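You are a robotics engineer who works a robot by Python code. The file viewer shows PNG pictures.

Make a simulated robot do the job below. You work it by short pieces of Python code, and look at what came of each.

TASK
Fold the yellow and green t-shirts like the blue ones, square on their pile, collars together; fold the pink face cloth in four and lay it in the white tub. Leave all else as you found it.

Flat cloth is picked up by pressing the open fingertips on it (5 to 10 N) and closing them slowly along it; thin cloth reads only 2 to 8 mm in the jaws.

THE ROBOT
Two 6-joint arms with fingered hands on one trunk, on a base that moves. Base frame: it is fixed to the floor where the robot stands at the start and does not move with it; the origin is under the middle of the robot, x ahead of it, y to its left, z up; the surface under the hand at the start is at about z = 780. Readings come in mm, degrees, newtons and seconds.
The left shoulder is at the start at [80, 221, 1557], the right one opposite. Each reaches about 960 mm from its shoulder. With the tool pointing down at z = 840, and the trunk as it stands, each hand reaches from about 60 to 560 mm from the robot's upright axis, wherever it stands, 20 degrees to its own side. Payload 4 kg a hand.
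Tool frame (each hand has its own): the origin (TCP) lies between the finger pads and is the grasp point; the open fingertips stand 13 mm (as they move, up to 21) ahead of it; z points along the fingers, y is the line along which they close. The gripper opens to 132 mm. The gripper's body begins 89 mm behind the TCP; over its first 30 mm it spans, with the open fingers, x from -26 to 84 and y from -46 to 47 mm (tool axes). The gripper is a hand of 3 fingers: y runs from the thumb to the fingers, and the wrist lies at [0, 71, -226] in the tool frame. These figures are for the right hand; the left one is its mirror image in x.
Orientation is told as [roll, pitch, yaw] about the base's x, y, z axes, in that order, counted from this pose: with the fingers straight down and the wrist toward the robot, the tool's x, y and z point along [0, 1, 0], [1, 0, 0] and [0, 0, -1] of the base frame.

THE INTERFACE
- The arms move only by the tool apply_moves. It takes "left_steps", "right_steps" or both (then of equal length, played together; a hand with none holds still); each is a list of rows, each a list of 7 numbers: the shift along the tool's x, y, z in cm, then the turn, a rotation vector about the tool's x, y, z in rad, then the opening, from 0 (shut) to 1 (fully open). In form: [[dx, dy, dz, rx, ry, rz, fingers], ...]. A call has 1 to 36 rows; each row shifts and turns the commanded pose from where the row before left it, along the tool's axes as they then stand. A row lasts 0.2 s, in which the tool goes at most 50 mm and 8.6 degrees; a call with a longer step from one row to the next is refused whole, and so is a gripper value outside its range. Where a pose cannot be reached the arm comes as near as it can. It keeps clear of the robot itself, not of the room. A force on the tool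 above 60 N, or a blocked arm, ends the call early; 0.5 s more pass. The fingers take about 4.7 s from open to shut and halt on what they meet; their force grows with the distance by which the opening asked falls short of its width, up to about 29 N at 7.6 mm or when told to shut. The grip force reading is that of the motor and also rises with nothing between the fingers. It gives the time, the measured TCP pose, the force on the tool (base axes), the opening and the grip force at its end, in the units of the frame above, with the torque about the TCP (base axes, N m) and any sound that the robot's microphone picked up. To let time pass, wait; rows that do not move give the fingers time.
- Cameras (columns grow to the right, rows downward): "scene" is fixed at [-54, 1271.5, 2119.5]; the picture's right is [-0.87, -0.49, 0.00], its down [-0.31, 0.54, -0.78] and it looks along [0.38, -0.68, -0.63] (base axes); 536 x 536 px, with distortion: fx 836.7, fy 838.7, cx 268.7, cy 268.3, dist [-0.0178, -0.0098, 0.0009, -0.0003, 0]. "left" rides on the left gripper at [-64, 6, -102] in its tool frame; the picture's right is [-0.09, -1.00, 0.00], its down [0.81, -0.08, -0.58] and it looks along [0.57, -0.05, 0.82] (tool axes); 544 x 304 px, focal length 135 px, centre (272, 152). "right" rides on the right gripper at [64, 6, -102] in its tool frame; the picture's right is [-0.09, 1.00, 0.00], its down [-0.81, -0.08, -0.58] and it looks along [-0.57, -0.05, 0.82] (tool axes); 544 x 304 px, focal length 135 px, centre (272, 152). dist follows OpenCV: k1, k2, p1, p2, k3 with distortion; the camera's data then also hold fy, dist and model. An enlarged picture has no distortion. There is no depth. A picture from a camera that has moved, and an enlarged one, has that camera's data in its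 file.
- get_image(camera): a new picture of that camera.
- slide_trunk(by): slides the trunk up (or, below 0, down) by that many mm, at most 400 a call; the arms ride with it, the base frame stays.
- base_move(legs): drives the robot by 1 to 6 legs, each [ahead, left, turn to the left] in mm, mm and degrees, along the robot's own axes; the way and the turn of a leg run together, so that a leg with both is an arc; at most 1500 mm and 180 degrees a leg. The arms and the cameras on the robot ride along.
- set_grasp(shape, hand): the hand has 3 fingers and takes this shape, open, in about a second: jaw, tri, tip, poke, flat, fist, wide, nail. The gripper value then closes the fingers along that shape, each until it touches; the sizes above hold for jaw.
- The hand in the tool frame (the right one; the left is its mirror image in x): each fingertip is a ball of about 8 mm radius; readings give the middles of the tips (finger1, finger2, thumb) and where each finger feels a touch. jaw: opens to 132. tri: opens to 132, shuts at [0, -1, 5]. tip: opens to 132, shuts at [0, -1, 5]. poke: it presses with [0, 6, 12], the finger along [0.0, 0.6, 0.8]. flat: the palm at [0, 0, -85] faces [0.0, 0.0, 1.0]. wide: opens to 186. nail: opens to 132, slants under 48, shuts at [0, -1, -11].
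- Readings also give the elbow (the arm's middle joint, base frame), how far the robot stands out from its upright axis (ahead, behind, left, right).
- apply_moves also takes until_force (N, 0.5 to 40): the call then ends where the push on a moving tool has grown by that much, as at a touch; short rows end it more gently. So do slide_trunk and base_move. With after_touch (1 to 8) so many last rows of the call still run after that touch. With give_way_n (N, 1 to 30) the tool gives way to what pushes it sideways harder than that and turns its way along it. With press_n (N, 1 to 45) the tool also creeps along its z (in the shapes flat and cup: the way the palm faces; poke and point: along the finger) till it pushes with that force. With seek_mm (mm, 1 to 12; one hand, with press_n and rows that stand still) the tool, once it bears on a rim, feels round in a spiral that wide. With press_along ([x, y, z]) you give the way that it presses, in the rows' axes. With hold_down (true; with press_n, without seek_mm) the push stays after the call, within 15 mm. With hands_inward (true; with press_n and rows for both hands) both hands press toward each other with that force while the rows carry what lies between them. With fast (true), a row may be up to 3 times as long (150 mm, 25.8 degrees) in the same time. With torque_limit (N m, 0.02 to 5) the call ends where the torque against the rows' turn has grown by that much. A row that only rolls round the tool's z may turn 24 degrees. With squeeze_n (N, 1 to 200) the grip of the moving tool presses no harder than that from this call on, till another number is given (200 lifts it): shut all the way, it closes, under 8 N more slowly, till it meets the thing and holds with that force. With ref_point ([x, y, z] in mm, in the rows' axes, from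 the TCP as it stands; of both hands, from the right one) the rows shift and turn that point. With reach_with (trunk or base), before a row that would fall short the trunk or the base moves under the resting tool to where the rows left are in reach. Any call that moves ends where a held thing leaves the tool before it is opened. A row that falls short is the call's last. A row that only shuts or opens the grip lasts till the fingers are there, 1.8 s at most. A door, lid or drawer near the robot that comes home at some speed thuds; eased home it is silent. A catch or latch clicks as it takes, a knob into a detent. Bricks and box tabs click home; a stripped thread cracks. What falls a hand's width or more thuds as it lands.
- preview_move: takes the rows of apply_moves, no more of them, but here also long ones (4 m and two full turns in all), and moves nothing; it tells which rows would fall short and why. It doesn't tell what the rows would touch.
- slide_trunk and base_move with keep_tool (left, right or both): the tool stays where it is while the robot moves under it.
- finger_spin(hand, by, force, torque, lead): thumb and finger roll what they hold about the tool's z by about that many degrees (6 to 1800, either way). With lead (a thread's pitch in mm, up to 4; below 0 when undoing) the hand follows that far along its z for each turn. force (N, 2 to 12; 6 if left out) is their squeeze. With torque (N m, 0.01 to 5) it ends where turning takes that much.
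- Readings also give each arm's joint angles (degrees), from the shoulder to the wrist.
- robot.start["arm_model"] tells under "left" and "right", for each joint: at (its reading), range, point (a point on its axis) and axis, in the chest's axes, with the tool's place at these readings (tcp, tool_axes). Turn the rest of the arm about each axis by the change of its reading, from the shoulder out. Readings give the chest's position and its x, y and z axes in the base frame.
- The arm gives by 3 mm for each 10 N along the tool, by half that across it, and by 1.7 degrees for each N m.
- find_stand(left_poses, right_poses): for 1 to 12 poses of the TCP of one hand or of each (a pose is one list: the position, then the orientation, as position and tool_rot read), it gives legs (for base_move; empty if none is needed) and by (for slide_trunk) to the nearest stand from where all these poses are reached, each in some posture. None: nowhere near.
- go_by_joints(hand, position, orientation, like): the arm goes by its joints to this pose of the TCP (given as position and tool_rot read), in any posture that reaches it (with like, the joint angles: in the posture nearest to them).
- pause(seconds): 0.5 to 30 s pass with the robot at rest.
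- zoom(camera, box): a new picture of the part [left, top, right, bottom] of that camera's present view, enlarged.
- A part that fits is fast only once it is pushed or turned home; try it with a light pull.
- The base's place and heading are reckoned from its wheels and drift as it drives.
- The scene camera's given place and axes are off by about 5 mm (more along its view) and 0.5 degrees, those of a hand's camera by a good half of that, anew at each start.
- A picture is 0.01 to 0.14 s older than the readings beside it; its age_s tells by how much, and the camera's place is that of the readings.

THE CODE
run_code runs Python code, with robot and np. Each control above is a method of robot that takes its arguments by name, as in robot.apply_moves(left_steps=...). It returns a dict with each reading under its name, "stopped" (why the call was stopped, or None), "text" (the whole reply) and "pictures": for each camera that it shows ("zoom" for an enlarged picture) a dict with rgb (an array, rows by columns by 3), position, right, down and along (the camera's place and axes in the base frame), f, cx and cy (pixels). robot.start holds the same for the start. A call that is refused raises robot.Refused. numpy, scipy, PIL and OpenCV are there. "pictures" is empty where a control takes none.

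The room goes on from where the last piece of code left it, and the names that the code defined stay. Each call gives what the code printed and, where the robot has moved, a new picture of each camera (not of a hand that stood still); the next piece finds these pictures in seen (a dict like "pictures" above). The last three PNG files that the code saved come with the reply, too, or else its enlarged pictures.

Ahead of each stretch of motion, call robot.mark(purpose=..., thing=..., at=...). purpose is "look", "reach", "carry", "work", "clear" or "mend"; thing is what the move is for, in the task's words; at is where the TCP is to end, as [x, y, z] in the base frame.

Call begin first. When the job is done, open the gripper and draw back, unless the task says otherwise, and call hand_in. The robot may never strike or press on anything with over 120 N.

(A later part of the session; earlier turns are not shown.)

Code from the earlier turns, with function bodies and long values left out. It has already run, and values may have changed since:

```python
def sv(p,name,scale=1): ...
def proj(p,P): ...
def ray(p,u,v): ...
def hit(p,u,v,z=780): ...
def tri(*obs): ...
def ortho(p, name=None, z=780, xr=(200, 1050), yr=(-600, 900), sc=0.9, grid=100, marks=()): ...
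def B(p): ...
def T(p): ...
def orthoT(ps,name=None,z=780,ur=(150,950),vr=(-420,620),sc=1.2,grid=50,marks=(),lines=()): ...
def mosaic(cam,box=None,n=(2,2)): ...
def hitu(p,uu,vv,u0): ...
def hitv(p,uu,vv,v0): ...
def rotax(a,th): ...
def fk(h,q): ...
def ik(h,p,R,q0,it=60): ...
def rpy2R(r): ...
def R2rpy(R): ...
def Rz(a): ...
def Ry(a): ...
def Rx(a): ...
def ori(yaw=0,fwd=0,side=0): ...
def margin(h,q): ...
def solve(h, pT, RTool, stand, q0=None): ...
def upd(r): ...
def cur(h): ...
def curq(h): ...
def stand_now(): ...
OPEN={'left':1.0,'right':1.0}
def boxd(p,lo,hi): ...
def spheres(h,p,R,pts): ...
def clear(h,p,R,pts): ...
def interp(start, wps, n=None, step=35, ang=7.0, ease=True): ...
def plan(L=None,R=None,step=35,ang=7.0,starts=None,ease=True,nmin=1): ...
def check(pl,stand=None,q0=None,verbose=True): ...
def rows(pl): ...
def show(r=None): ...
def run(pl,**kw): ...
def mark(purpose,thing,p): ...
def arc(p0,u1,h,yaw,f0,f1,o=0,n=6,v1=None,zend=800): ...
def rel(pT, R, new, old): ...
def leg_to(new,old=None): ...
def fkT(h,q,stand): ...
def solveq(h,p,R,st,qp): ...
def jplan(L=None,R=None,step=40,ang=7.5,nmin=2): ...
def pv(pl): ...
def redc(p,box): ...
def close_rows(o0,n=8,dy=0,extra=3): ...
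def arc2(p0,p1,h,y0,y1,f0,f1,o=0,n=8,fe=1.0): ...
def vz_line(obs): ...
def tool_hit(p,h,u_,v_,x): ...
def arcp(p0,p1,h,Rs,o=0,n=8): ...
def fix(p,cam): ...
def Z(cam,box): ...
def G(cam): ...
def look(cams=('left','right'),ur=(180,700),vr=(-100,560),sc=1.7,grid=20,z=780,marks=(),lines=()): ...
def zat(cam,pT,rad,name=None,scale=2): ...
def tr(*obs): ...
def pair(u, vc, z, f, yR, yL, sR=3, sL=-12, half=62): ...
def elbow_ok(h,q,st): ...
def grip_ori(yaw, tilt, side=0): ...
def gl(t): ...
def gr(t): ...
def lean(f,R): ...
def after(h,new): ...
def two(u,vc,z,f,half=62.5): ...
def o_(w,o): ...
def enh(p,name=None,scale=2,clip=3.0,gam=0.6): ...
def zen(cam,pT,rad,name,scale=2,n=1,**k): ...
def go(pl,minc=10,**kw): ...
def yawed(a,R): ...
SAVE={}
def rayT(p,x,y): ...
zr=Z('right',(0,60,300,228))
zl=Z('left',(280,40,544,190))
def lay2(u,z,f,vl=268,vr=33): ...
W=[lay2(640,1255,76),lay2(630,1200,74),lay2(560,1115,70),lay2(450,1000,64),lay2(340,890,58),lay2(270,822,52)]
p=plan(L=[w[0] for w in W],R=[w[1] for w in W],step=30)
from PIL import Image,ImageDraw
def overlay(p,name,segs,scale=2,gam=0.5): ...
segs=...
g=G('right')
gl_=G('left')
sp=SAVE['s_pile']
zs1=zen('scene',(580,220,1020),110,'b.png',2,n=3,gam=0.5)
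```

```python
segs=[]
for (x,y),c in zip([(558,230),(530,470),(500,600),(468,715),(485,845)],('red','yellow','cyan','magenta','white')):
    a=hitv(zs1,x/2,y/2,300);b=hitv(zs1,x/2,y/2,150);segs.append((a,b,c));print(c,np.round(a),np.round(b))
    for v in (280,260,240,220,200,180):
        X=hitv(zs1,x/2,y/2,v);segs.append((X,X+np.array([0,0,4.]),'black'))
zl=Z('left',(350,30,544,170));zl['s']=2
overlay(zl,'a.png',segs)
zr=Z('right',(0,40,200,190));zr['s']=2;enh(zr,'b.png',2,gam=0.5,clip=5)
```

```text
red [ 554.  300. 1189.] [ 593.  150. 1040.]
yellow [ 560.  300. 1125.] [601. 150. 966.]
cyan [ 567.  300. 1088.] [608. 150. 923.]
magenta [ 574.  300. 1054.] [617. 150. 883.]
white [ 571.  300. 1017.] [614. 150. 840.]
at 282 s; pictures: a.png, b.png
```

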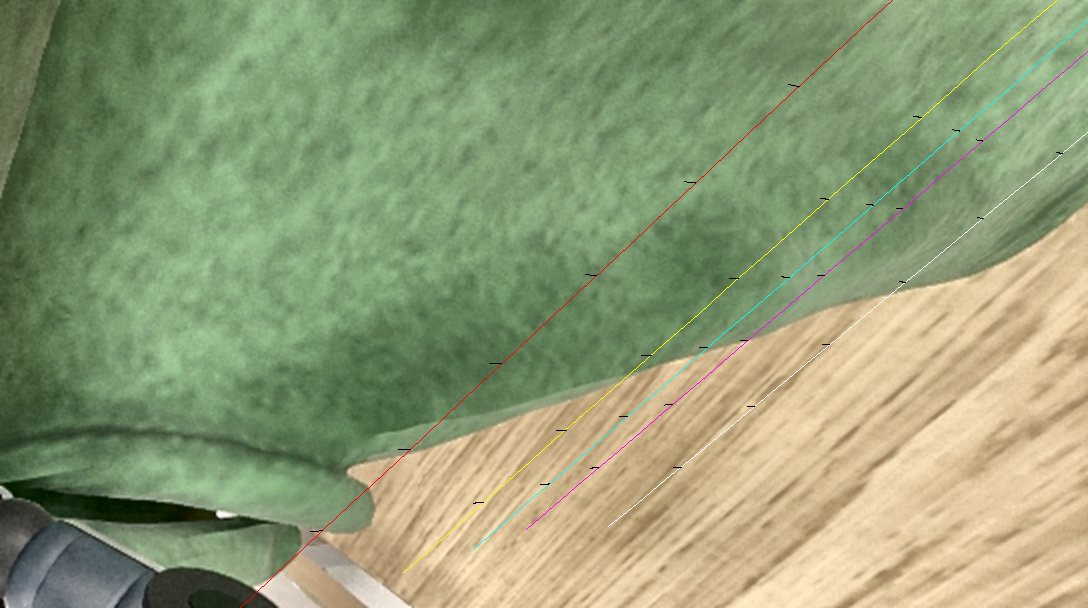

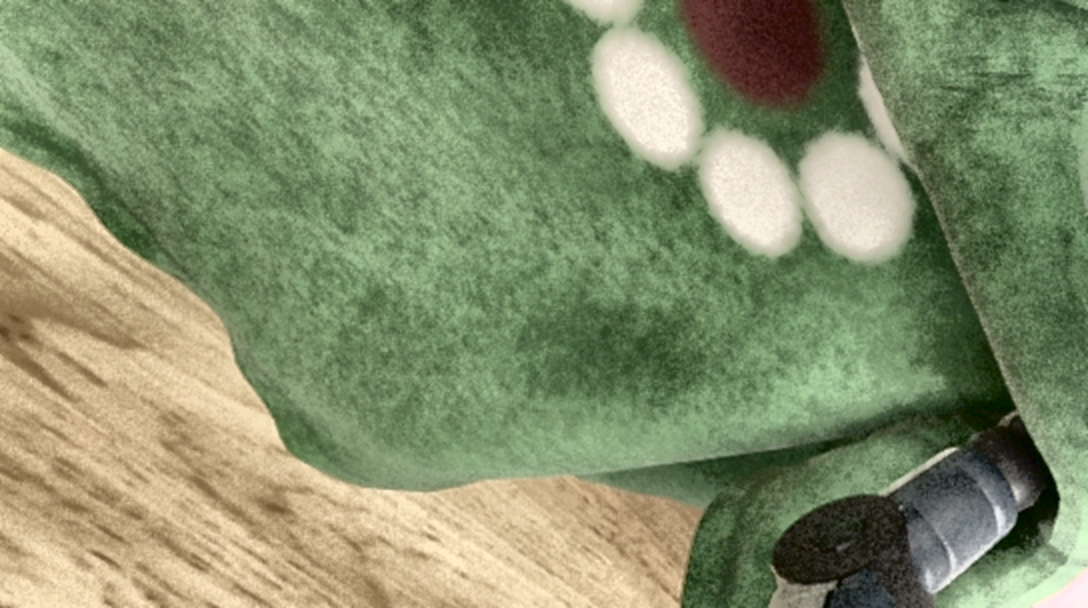

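```python
W=[lay2(598,1235,76,278,43),lay2(606,1170,75,283,48),lay2(585,1122,73,283,48),lay2(520,1062,69,280,45),lay2(420,968,63,276,41),lay2(325,872,57,272,37),lay2(275,826,54,270,35),lay2(255,813,53,270,35)]
p=plan(L=[w[0] for w in W],R=[w[1] for w in W],step=24)
mark('carry','green t-shirt',(255,35,813))
go(p);show()
o=look(('scene',),ur=(150,750),vr=(-160,460),sc=1.7,grid=50,z=785)
enh(G('right'),'b.png',2,gam=0.5);enh(G('left'),'c.png',2,gam=0.5)
```

```text
left {'n': 28, 'err': np.float64(0.0), 'margin': 19, 'jump': 5, 'clear': (41, 'table', 28), 'q': array([-52., -26.,  82., -13., -49.,  64.])}
right {'n': 28, 'err': np.float64(0.2), 'margin': 19, 'jump': 5, 'clear': (41, 'table', 28), 'q': array([-52., -26.,  82., -11., -46.,  63.])}
arm-arm 57
['every row is in reach']
left [255.  270.9 813.9] z [ 0.8   0.03 -0.6 ] y [0.6  0.05 0.8 ] F [-0.3, -0.5, 0.9] gap 7.8 gf 29.3 q [-52. -27.  83. -14. -49.  63.]
right [254.2  36.1 813.2] z [ 0.8 -0.  -0.6] y [ 0.6  -0.09  0.8 ] F [1.3, -0.4, -1.2] gap 0.0 gf 28.7 q [-53. -26.  83. -12. -46.  64.]
stand [ -42.5  148.4    0.  1579.8] t 289.1 stopped None
at 291 s; pictures: scene, right, left, a.png, b.png, c.png
```

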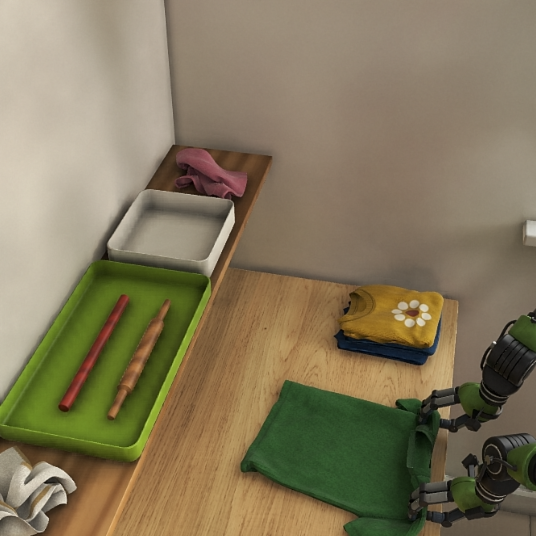

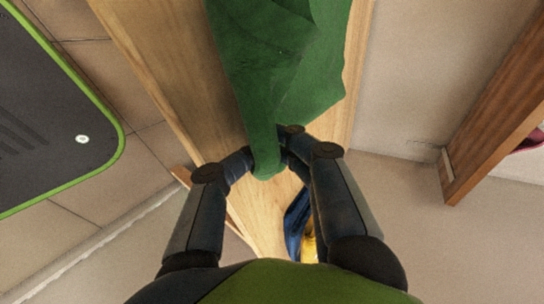

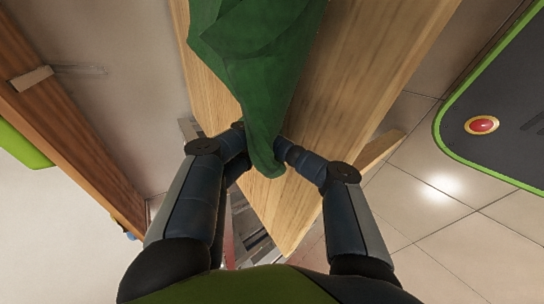

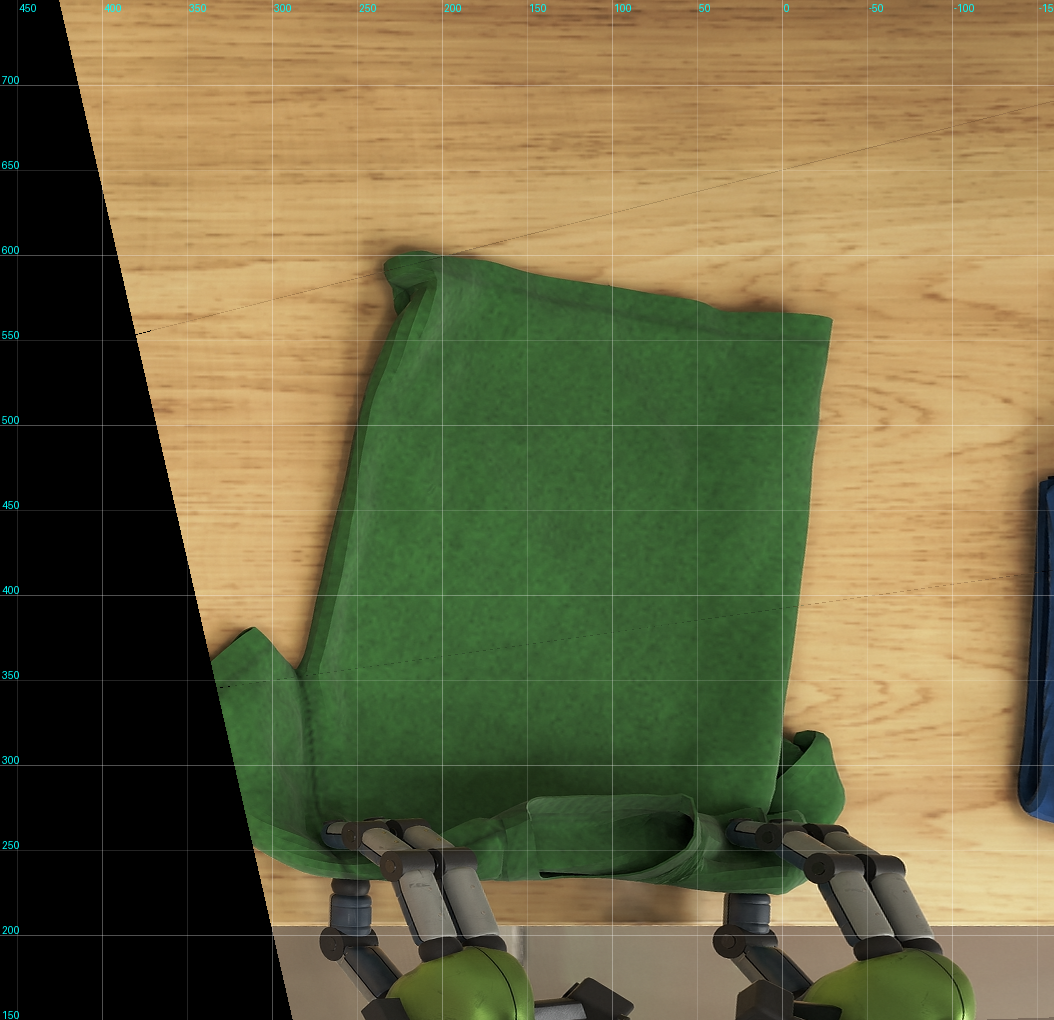

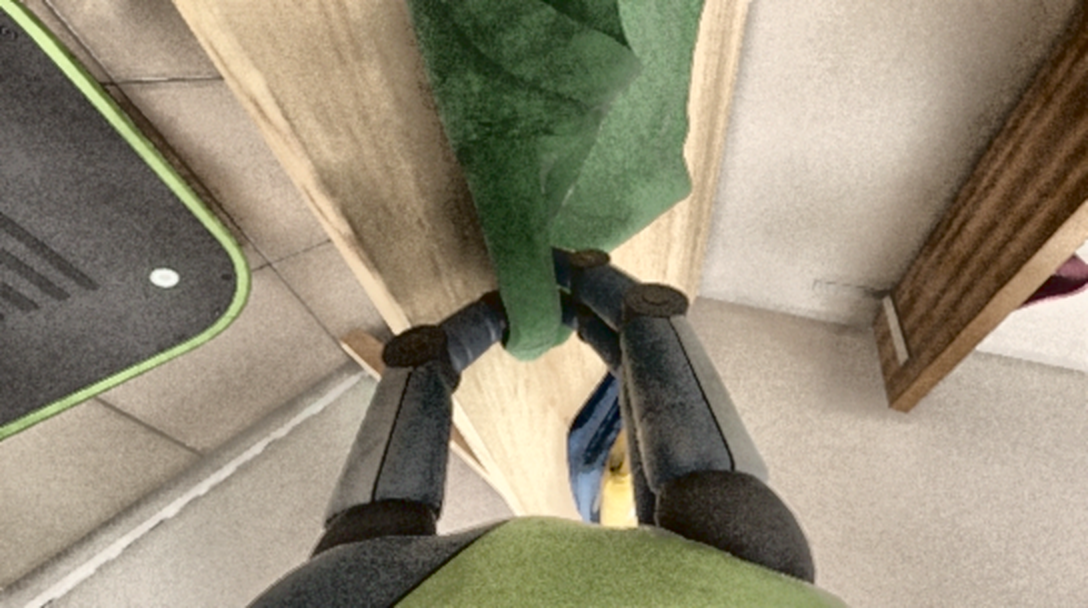

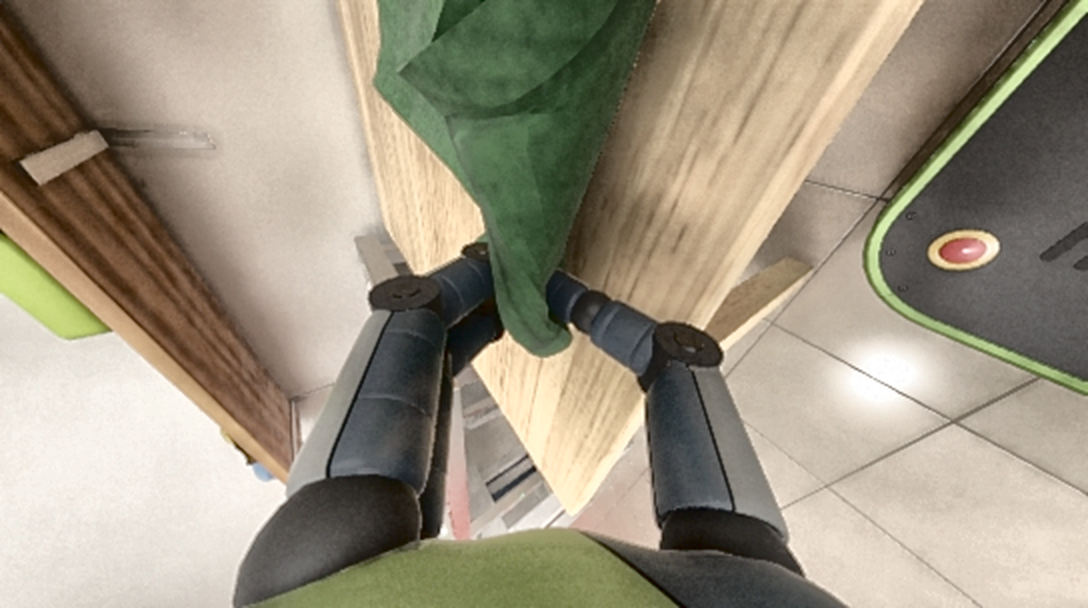

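```python
zs1=zen('scene',(275,140,810),170,'a.png',2,n=3,gam=0.5)
zs2=zen('scene',(290,10,800),80,'b.png',2,n=3,gam=0.5)
zs3=zen('scene',(570,210,790),70,'c.png',2,n=3,gam=0.5)
```

```text
at 291 s; pictures: a.png, b.png, c.png
```

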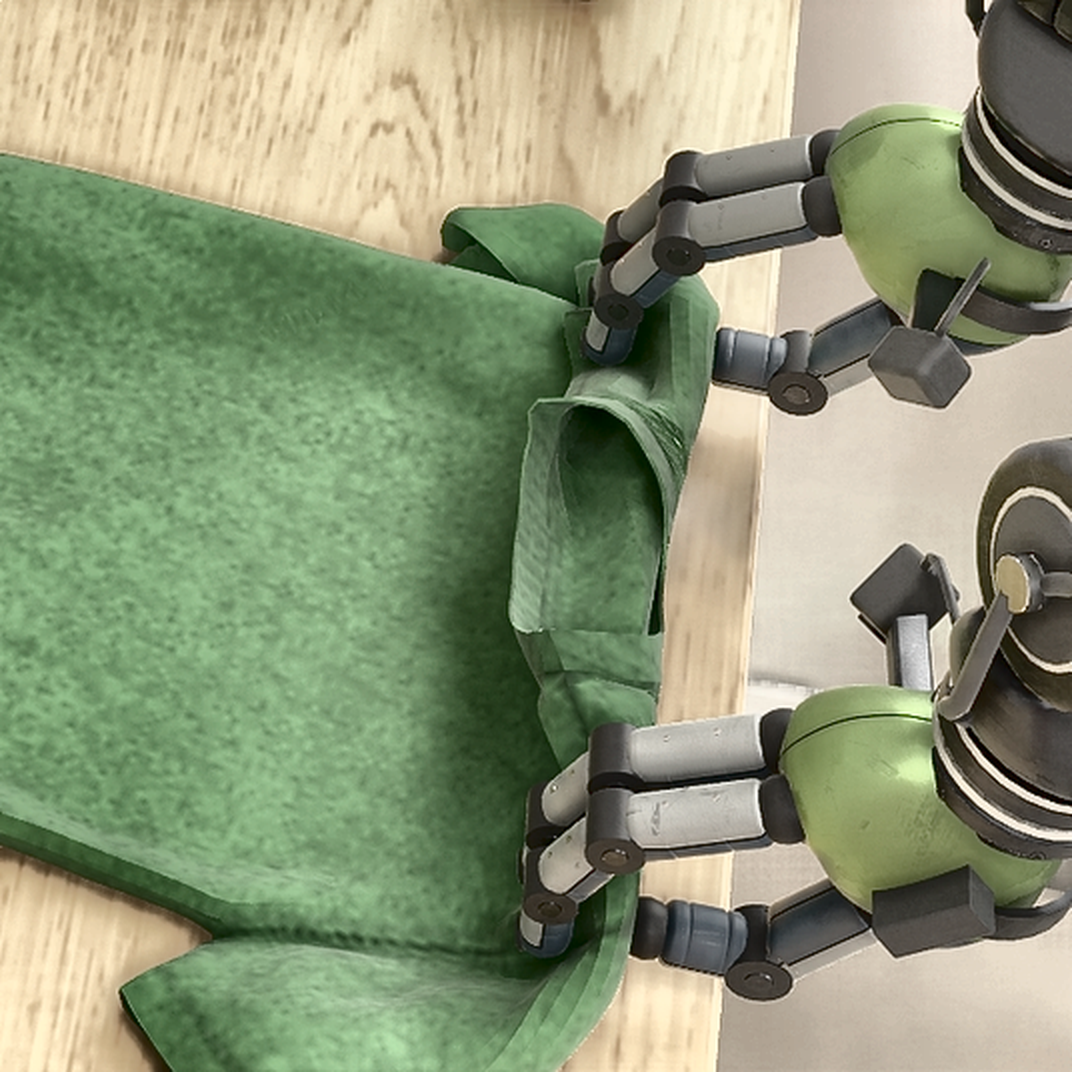

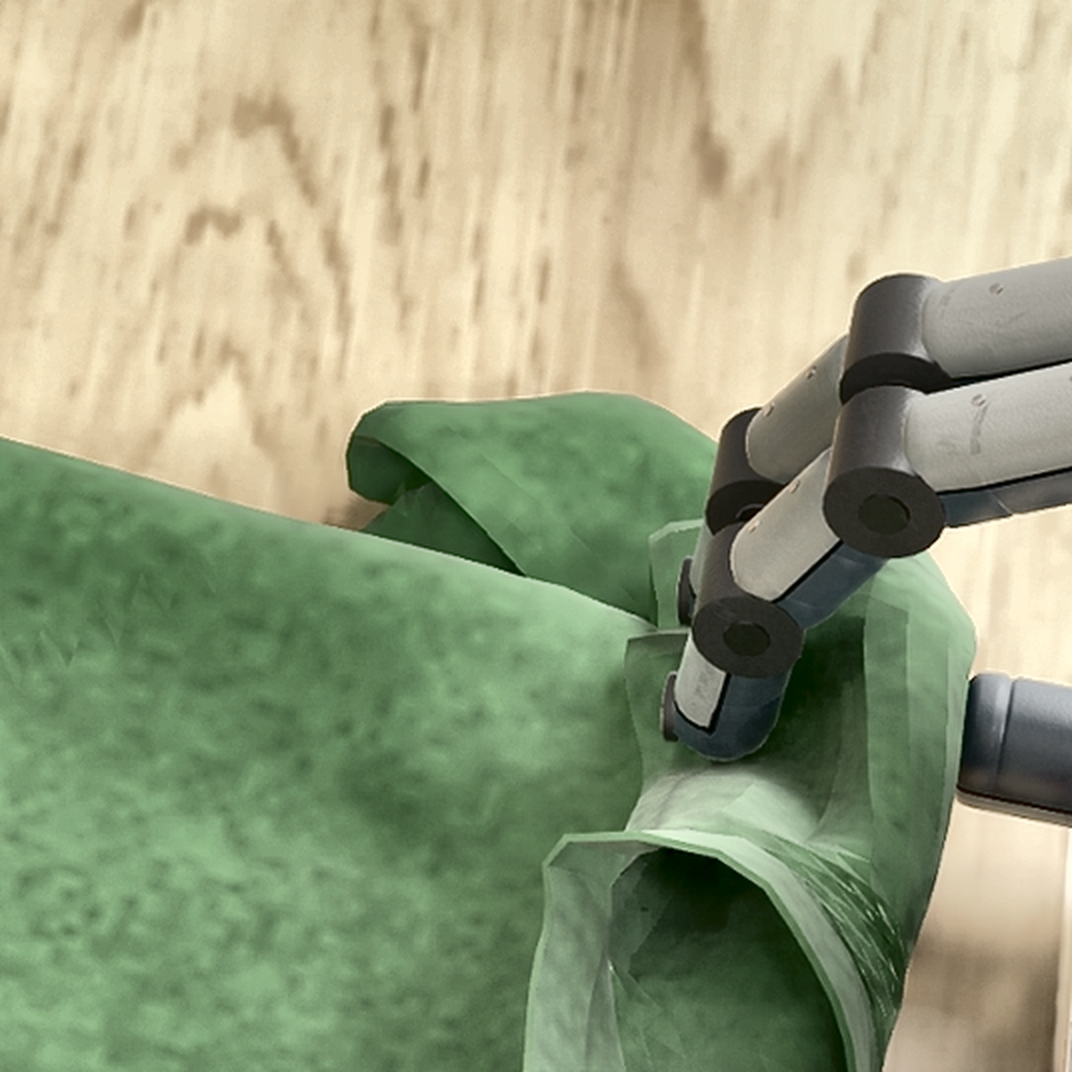

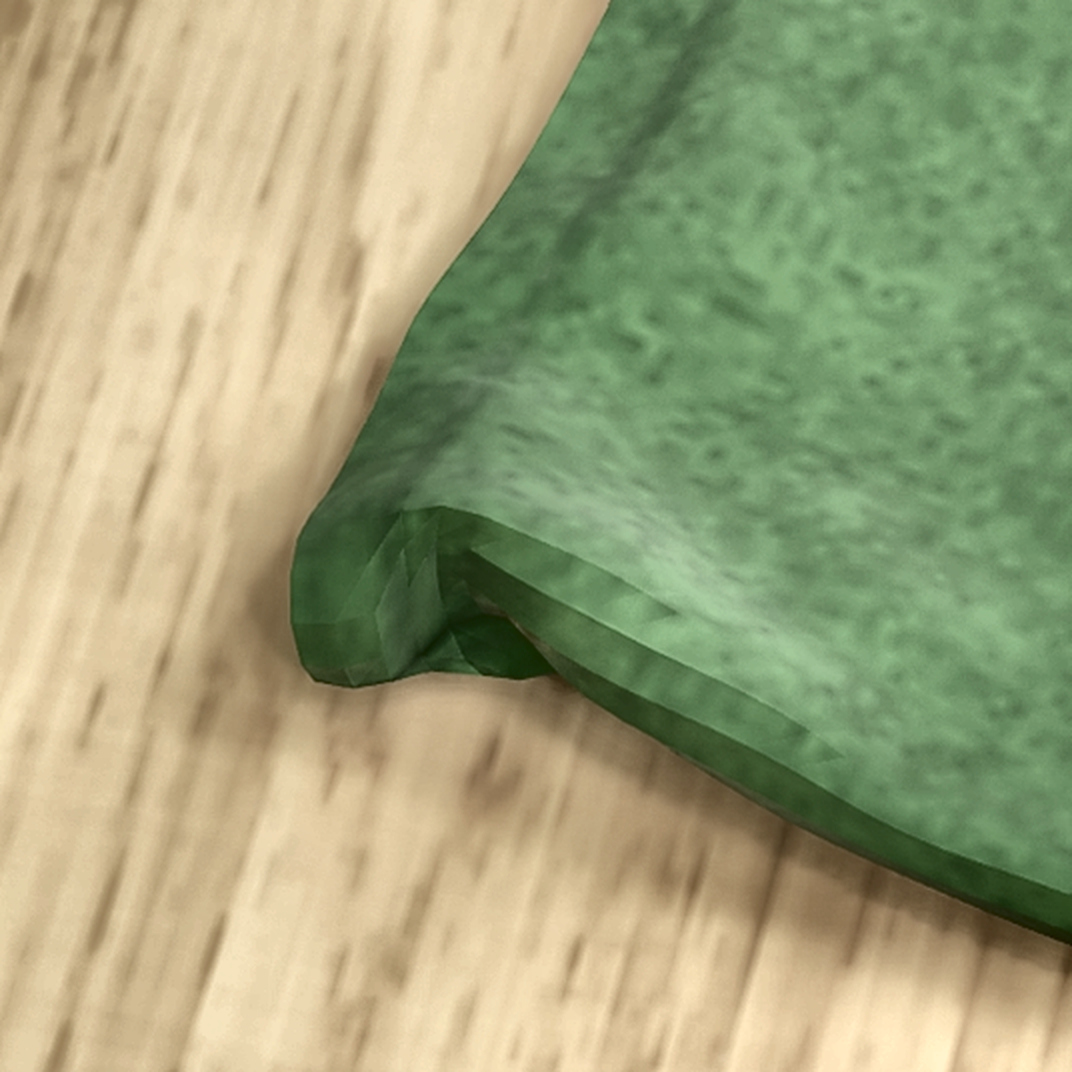

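```python
L0,RL0=cur('left');R0_,RR0=cur('right')
p=plan(L=[((254,262,811),yawed(-28,ori(0,53,0)),0)],R=[((250,42,811),yawed(24,ori(0,53,0)),0)],step=20,ang=6)
mark('work','green t-shirt',(250,42,811))
go(p);show()
zs1=zen('scene',(275,140,810),170,'a.png',2,n=2,gam=0.5)
```

```text
left {'n': 7, 'err': np.float64(0.0), 'margin': 37, 'jump': 13, 'clear': (39, 'table', 6), 'q': array([-24., -29.,  83.,   1., -41.,  -5.])}
right {'n': 7, 'err': np.float64(0.2), 'margin': 37, 'jump': 10, 'clear': (39, 'table', 6), 'q': array([-34., -29.,  83.,  -3., -41.,  13.])}
arm-arm 56
['every row is in reach']
left [253.5 262.1 811.3] z [ 0.7  -0.38 -0.6 ] y [ 0.53 -0.29  0.8 ] F [-0.8, 0.6, 1.0] gap 7.8 gf 29.2 q [-23. -29.  84.   2. -42.  -6.]
right [249.9  42.  810.7] z [ 0.73  0.33 -0.6 ] y [0.55 0.24 0.8 ] F [2.0, -0.9, -1.3] gap 0.0 gf 29.0 q [-34. -29.  83.  -3. -41.  12.]
stand [ -42.5  148.4    0.  1579.8] t 293.2 stopped None
at 293 s; pictures: scene, right, left, a.png
```

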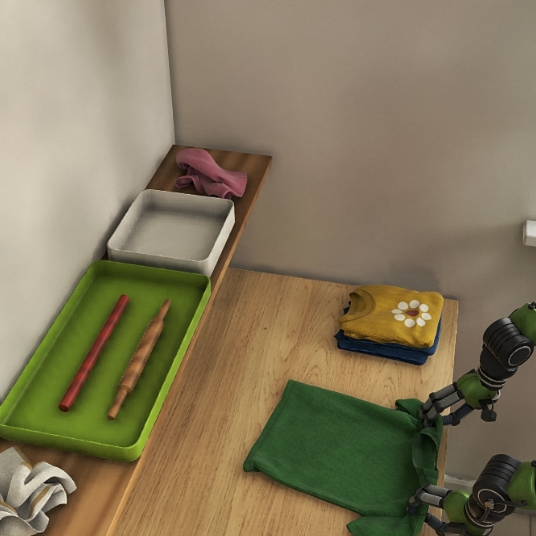

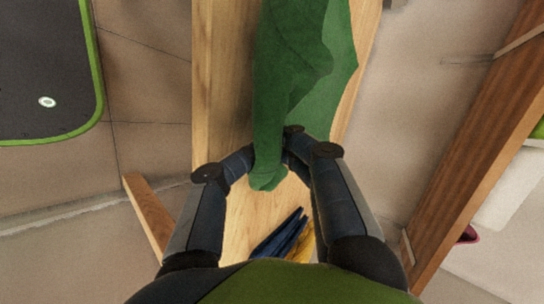

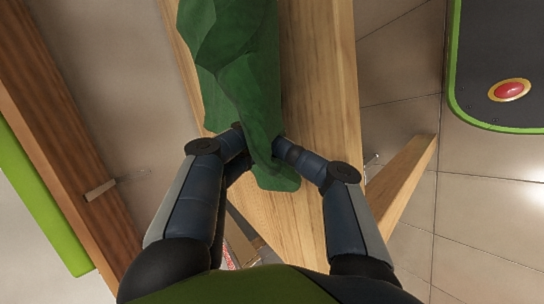

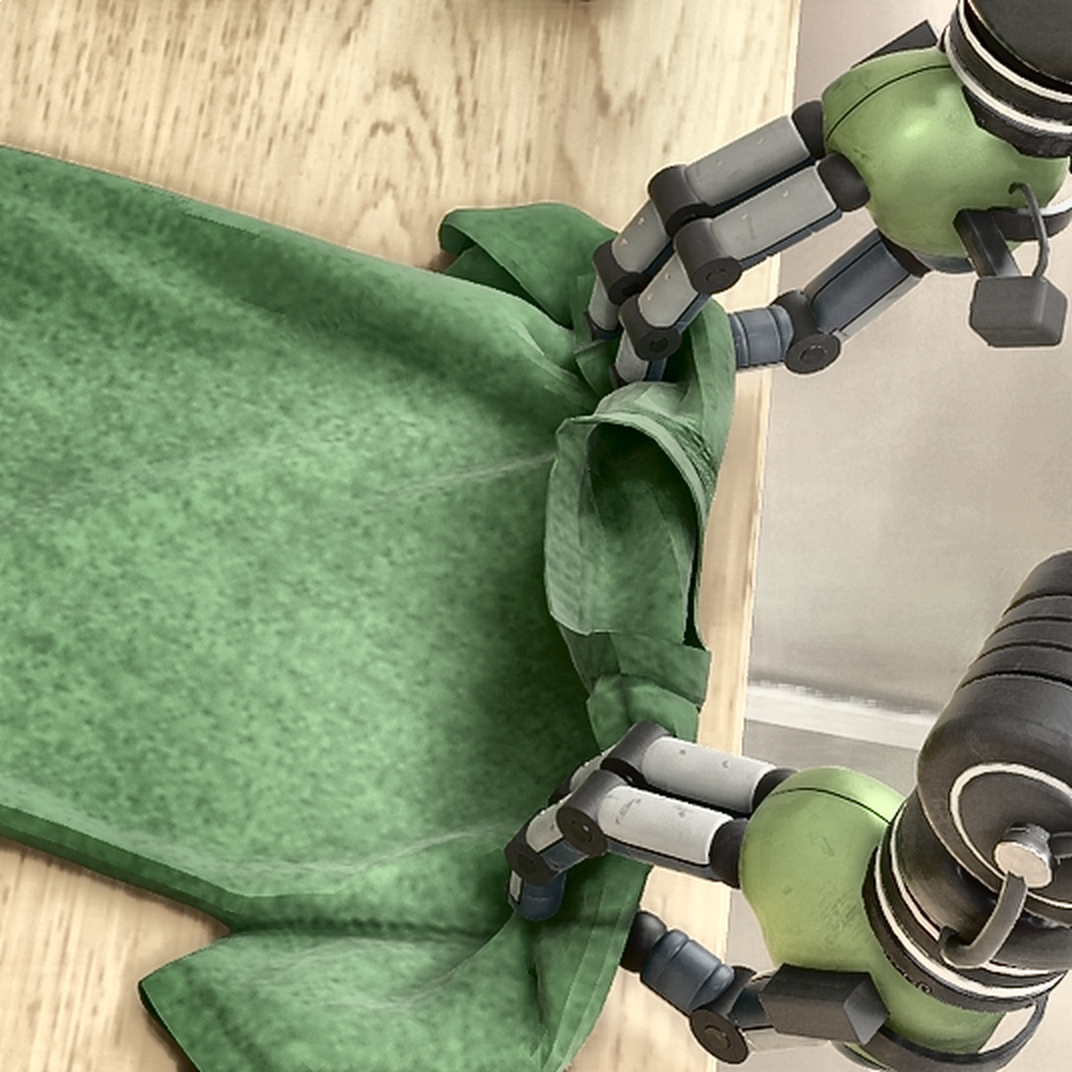

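```python
L0,RL0=cur('left');R0_,RR0=cur('right')
def outw(P,R):
    d=R[:,2].copy();d[2]=0;d/=np.linalg.norm(d)
    P1=P+R[:,1]*14
    return [(P1,R,0.24),(P1-d*25+[0,0,-1],R,0.26),(P1-d*52+[0,0,8],R,0.26)]
mark('clear','green t-shirt',R0_+[-40,-20,20])
r=upd(robot.apply_moves(left_steps=[[0,0.35,0,0,0,0,0.06*(i+1)+0.02] for i in range(4)],right_steps=[[0,0.35,0,0,0,0,0.06*(i+1)+0.02] for i in range(4)]));OPEN['left']=OPEN['right']=0.26
wl=outw(L0,RL0)[1:];wr=outw(R0_,RR0)[1:]
p=plan(L=wl,R=wr,step=18)
go(p);show()
zs1=zen('scene',(275,140,810),170,'a.png',2,n=2,gam=0.5)
```

```text
left {'n': 4, 'err': np.float64(0.2), 'margin': 29, 'jump': 2, 'clear': (50, 'table', 1), 'q': array([-21., -37.,  90.,   3., -41., -10.])}
right {'n': 4, 'err': np.float64(0.1), 'margin': 30, 'jump': 3, 'clear': (49, 'table', 1), 'q': array([-40., -36.,  90.,  -5., -41.,  20.])}
arm-arm 122
['every row is in reach']
left [214.7 282.8 830.3] z [ 0.7  -0.38 -0.6 ] y [ 0.53 -0.29  0.8 ] F [-0.7, 0.4, 1.0] gap 34.8 gf 0.1 q [-20. -36.  90.   3. -41. -10.]
right [210.8  23.9 830.1] z [ 0.73  0.33 -0.6 ] y [0.55 0.24 0.8 ] F [1.1, -0.2, -1.6] gap 33.6 gf 0.1 q [-40. -36.  90.  -5. -41.  20.]
stand [ -42.5  148.4    0.  1579.8] t 296.1 stopped None
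at 296 s; pictures: scene, right, left, a.png
```

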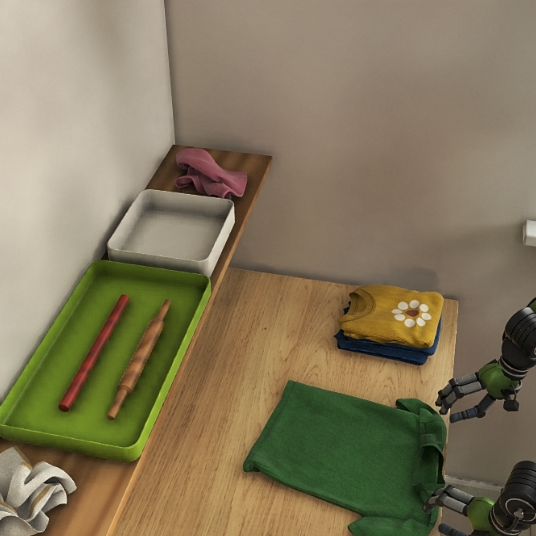

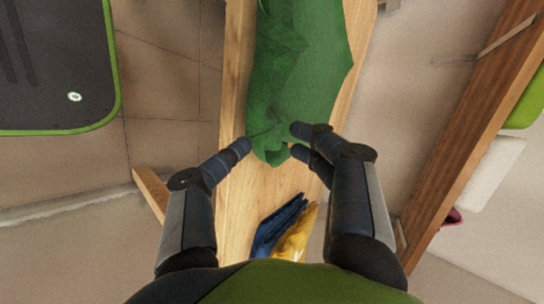

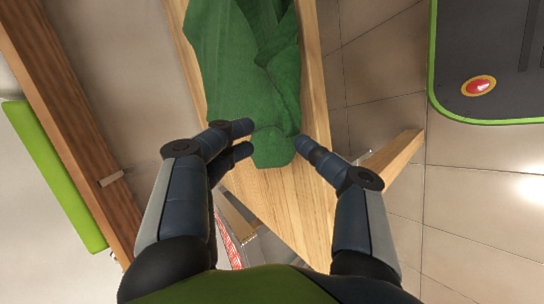

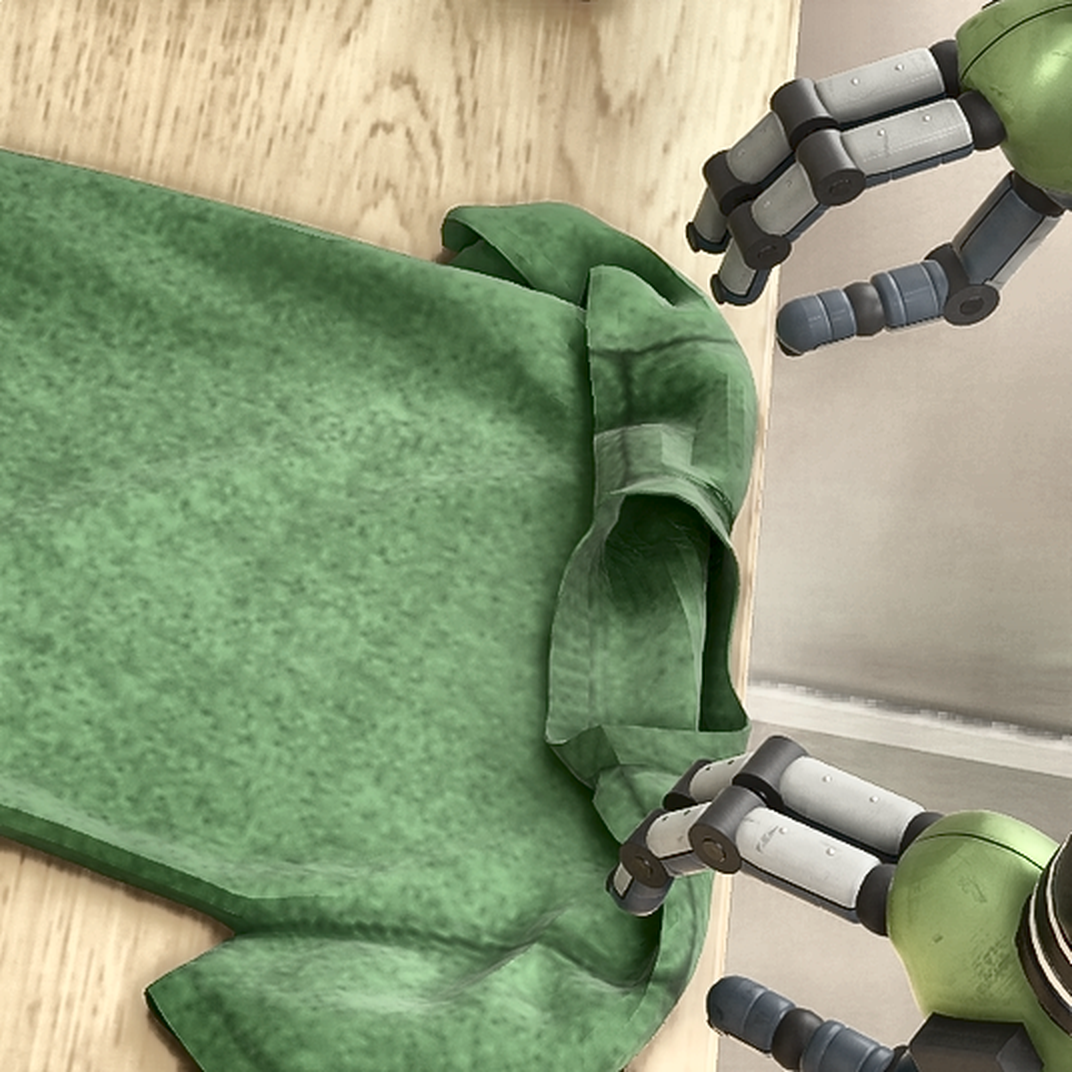

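```python
o=look(('scene',),ur=(180,640),vr=(-80,380),sc=2.3,grid=20,z=788)
zr=Z('right',(230,0,390,190));zr['s']=2;enh(zr,'b.png',2,gam=0.5)
zl=Z('left',(170,0,330,190));zl['s']=2;enh(zl,'c.png',2,gam=0.5)
from PIL import ImageEnhance
def brighten(name,g=0.6):
    a=np.array(Image.open(name).convert('RGB'));import cv2
    lab=cv2.cvtColor(a,cv2.COLOR_RGB2LAB);lab[...,0]=cv2.createCLAHE(3.0,(4,4)).apply((255*(lab[...,0]/255.)**g).astype(np.uint8));Image.fromarray(cv2.cvtColor(lab,cv2.COLOR_LAB2RGB)).save(name)
brighten('a.png')
```

```text
at 296 s; pictures: b.png, c.png, a.png
```

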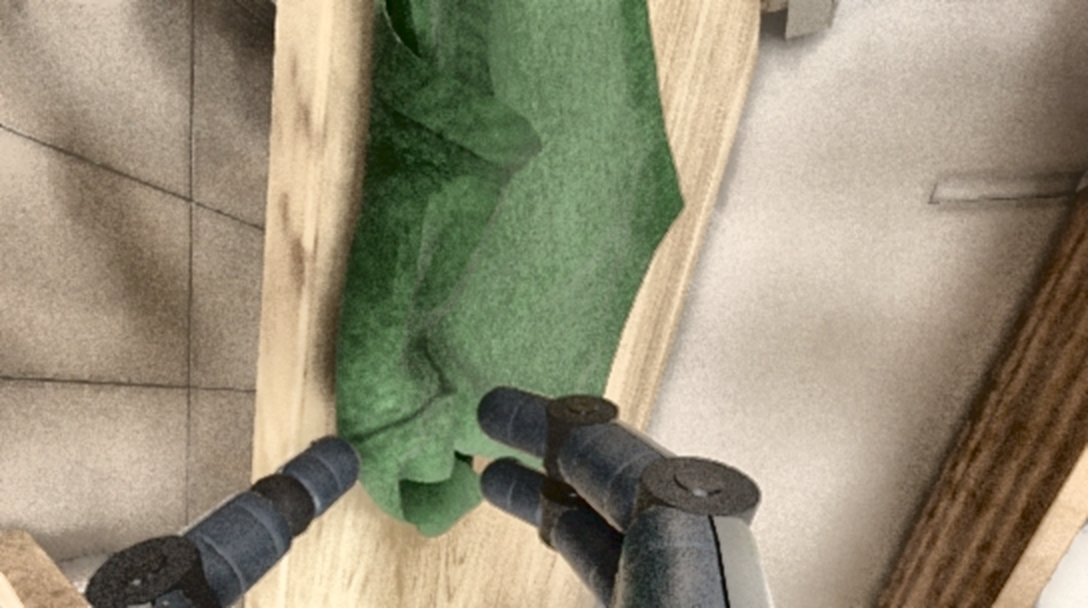

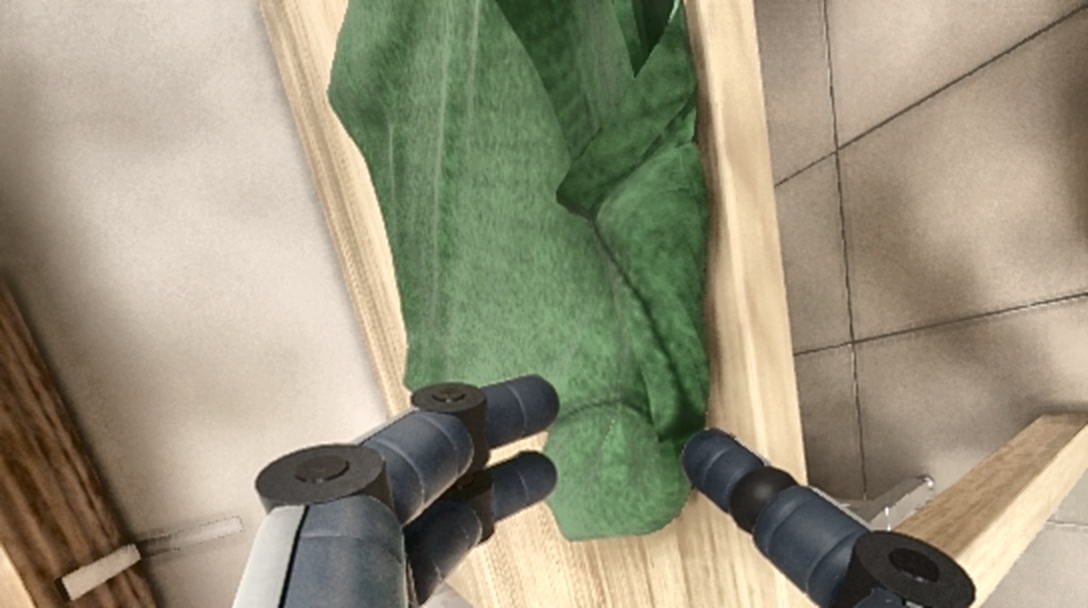

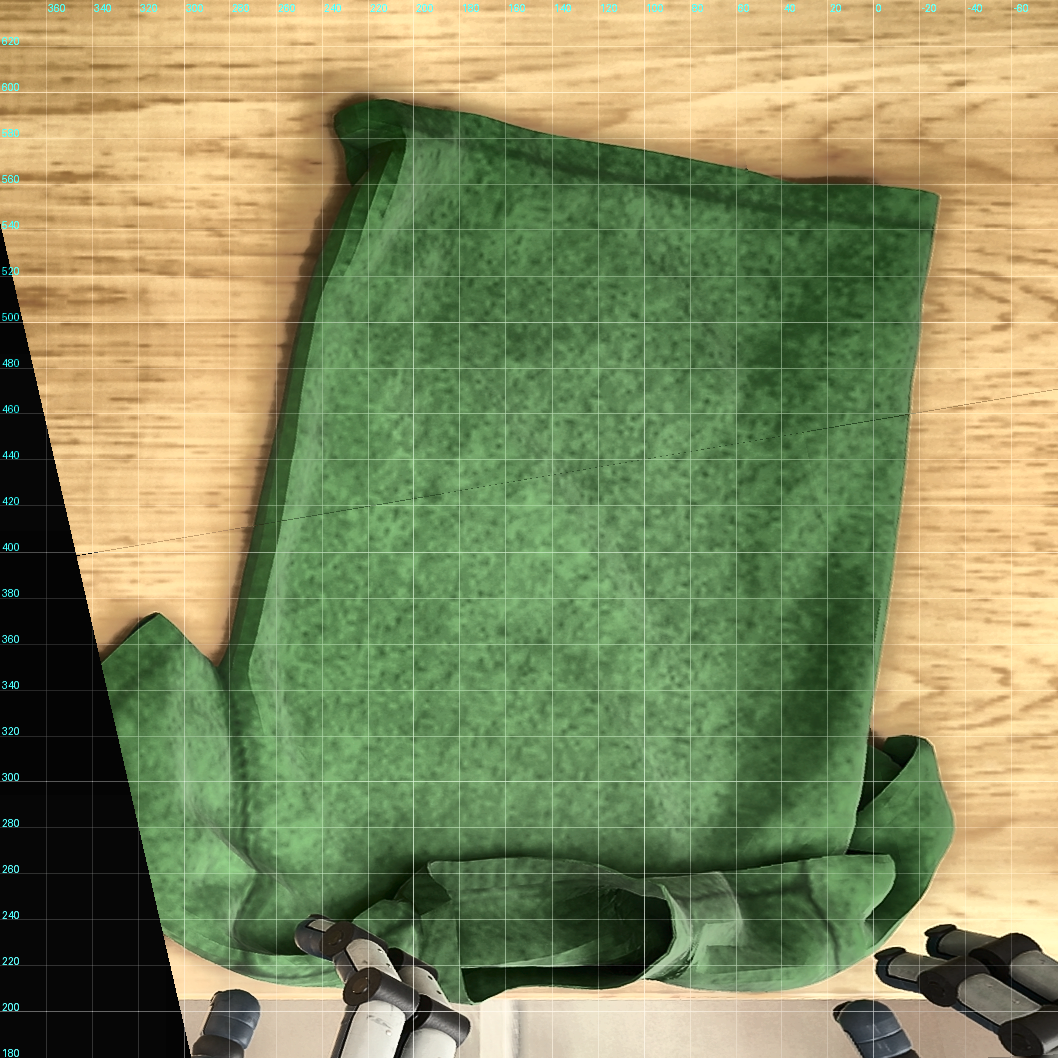

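```python
print('neckL');tr((zl,557,192),(zs1,548,742))
print('front collar L');tr((zl,637,75),(zs1,700,730))
print('neckR');tr((zr,540,148),(zs1,660,492));tr((zr,540,148),(zs1,615,495))
print('seamR');tr((zr,445,393),(zs1,630,350));tr((zr,345,440),(zs1,735,345))
print('corner R');tr((zr,455,455),(zs1,592,268));tr((zr,440,480),(zs1,592,268))
print('sleeveR');tr((zr,430,535),(zs1,548,203));tr((zr,480,480),(zs1,443,230))
zs2=zen('scene',(420,120,790),230,'a.png',2,n=2,gam=0.5)
```

```text
neckL
[265. 192. 793.] [4.9 4.9]
front collar L
[219. 180. 792.] [1.4 1.4]
neckR
[242. 117. 828.] [3.5 3.5]
[254. 121. 824.] [0.9 0.9]
seamR
[253.  43. 805.] [0.6 0.6]
[218.  22. 792.] [0.5 0.5]
corner R
[268.  16. 808.] [2.4 2.4]
[268.   5. 801.] [0.4 0.4]
sleeveR
[285. -30. 791.] [0.6 0.6]
[319.  -4. 796.] [1.1 1.1]
at 296 s; pictures: a.png
```

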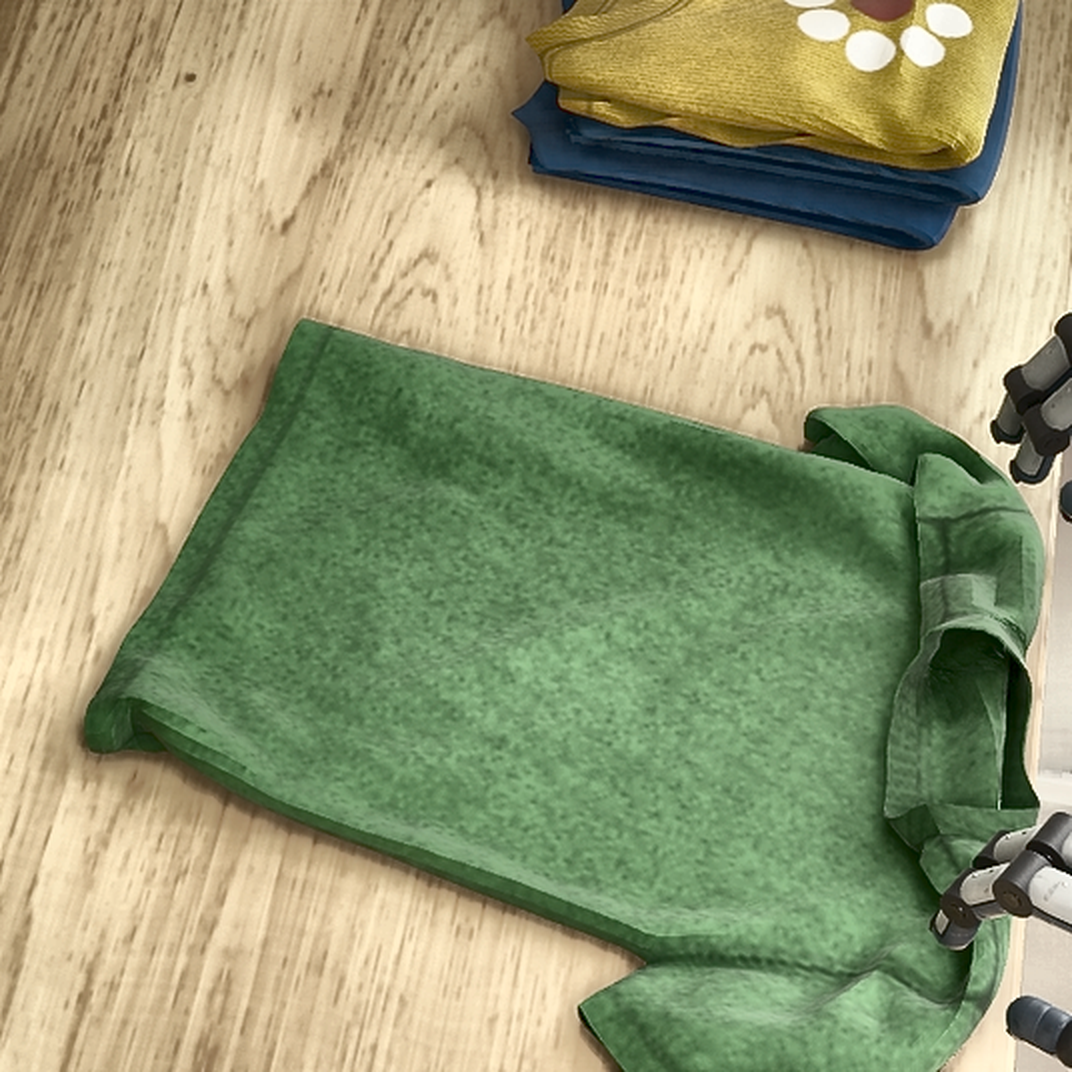

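```python
Lw=[((260,295,900),yawed(-15,ori(15,42,0)),0.3),((430,290,900),ori(55,20,-10),0.34),((590,262,850),ori(88,8,-18),0.36)]
Rw=[((255,10,900),yawed(12,ori(-15,42,0)),0.3),((410,-25,900),ori(-55,20,10),0.34),((565,-45,850),ori(-90,8,18),0.36)]
p=plan(L=Lw,R=Rw,step=38)
rs=check(p);pv(p)
p2=jplan(L=Lw,R=Rw);rs=check(p2);pv(p2)
```

```text
left {'n': 20, 'err': np.float64(33.8), 'margin': 0, 'jump': 35, 'clear': (64, 'table', 0), 'q': array([  3.,  43.,   2.,  66., -65.,  42.])}
right {'n': 20, 'err': np.float64(27.9), 'margin': 9, 'jump': 34, 'clear': (65, 'table', 0), 'q': array([ 12.,  38.,  11.,  62., -73.,  43.])}
arm-arm 146
['left hand would fall short: row 19, 20 (row 19: the arm is stretched; short by 15.0 mm and 3.0 degrees; the last pose is in reach with the trunk moved by -150.0 mm; with reach_with the robot looks for a place from which the rows are in reach)', 'right hand would fall short: row 20 (row 20: the arm is stretched; short by 18.0 mm and 3.0 degrees; the last pose is in reach with the trunk moved by -100.0 mm; with reach_with the robot looks for a place from which the rows are in reach)']
IK fail left [590 262 850] 30.4
IK fail right [565 -45 850] 22.4
left {'n': 20, 'err': np.float64(33.9), 'margin': 18, 'jump': 18, 'clear': (64, 'table', 0), 'q': array([  3.,  34.,  22.,  62., -70.,  52.])}
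right {'n': 20, 'err': np.float64(27.8), 'margin': 8, 'jump': 30, 'clear': (65, 'table', 0), 'q': array([ 12.,  38.,  10.,  62., -73.,  43.])}
arm-arm 136
['left hand would fall short: row 18, 19, 20 (row 18: the arm is stretched; short by 5.0 mm and 1.0 degrees; the last pose is in reach with the trunk moved by -150.0 mm; with reach_with the robot looks for a place from which the rows are in reach)', 'right hand would fall short: row 19, 20 (row 19: the arm is stretched; short by 22.0 mm and 6.0 degrees; the last pose is in reach with the trunk moved by -100.0 mm; with reach_with the robot looks for a place from which the rows are in reach)']
at 296 s; pictures: scene
```

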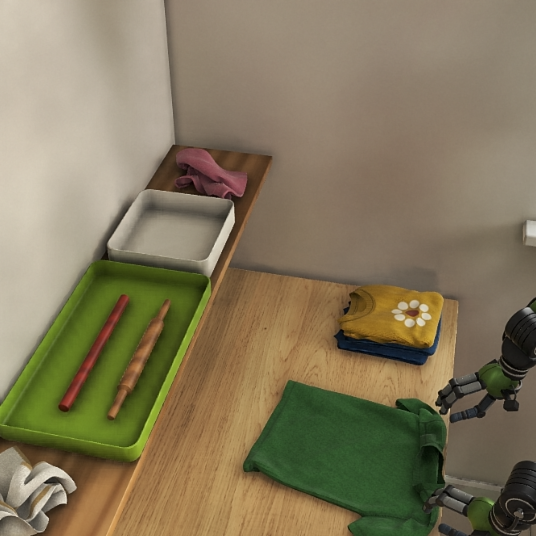

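```python
Lw=[((255,300,905),yawed(-15,ori(15,42,0)),0.3),((420,310,985),ori(75,20,-15),0.36)]
Rw=[((250,5,905),yawed(12,ori(-15,42,0)),0.3),((400,-25,985),ori(-75,20,15),0.36)]
p=plan(L=Lw,R=Rw,step=38)
mark('reach','green t-shirt',(565,-45,850))
go(p)
r=upd(robot.base_move(legs=[leg_to((35,125,0))]))
r=upd(robot.slide_trunk(by=-105));show()
enh(G('right'),'b.png',2,gam=0.5);enh(G('left'),'c.png',2,gam=0.5)
```

```text
left {'n': 17, 'err': np.float64(0.0), 'margin': 17, 'jump': 8, 'clear': (64, 'table', 0), 'q': array([ 11.,  -8., 100.,  54., -94.,  61.])}
right {'n': 17, 'err': np.float64(0.1), 'margin': 16, 'jump': 7, 'clear': (65, 'table', 0), 'q': array([ 14., -11., 102.,  54., -96.,  59.])}
arm-arm 157
['every row is in reach']
left [498.5 287.1 880.6] z [ 0.34 -0.24 -0.91] y [ 0.24  0.96 -0.16] F [0.3, 0.4, 0.9] gap 45.9 gf 0.0 q [ 11.  -8. 100.  54. -94.  61.]
right [476.  -49.2 881.1] z [ 0.34  0.24 -0.91] y [ 0.24 -0.96 -0.16] F [1.1, 0.4, 0.1] gap 45.9 gf 0.0 q [ 14. -11. 103.  54. -96.  59.]
stand [3.3900e+01 1.2380e+02 1.0000e-01 1.4745e+03] t 305.1 stopped None
at 305 s; pictures: scene, right, left, b.png, c.png
```

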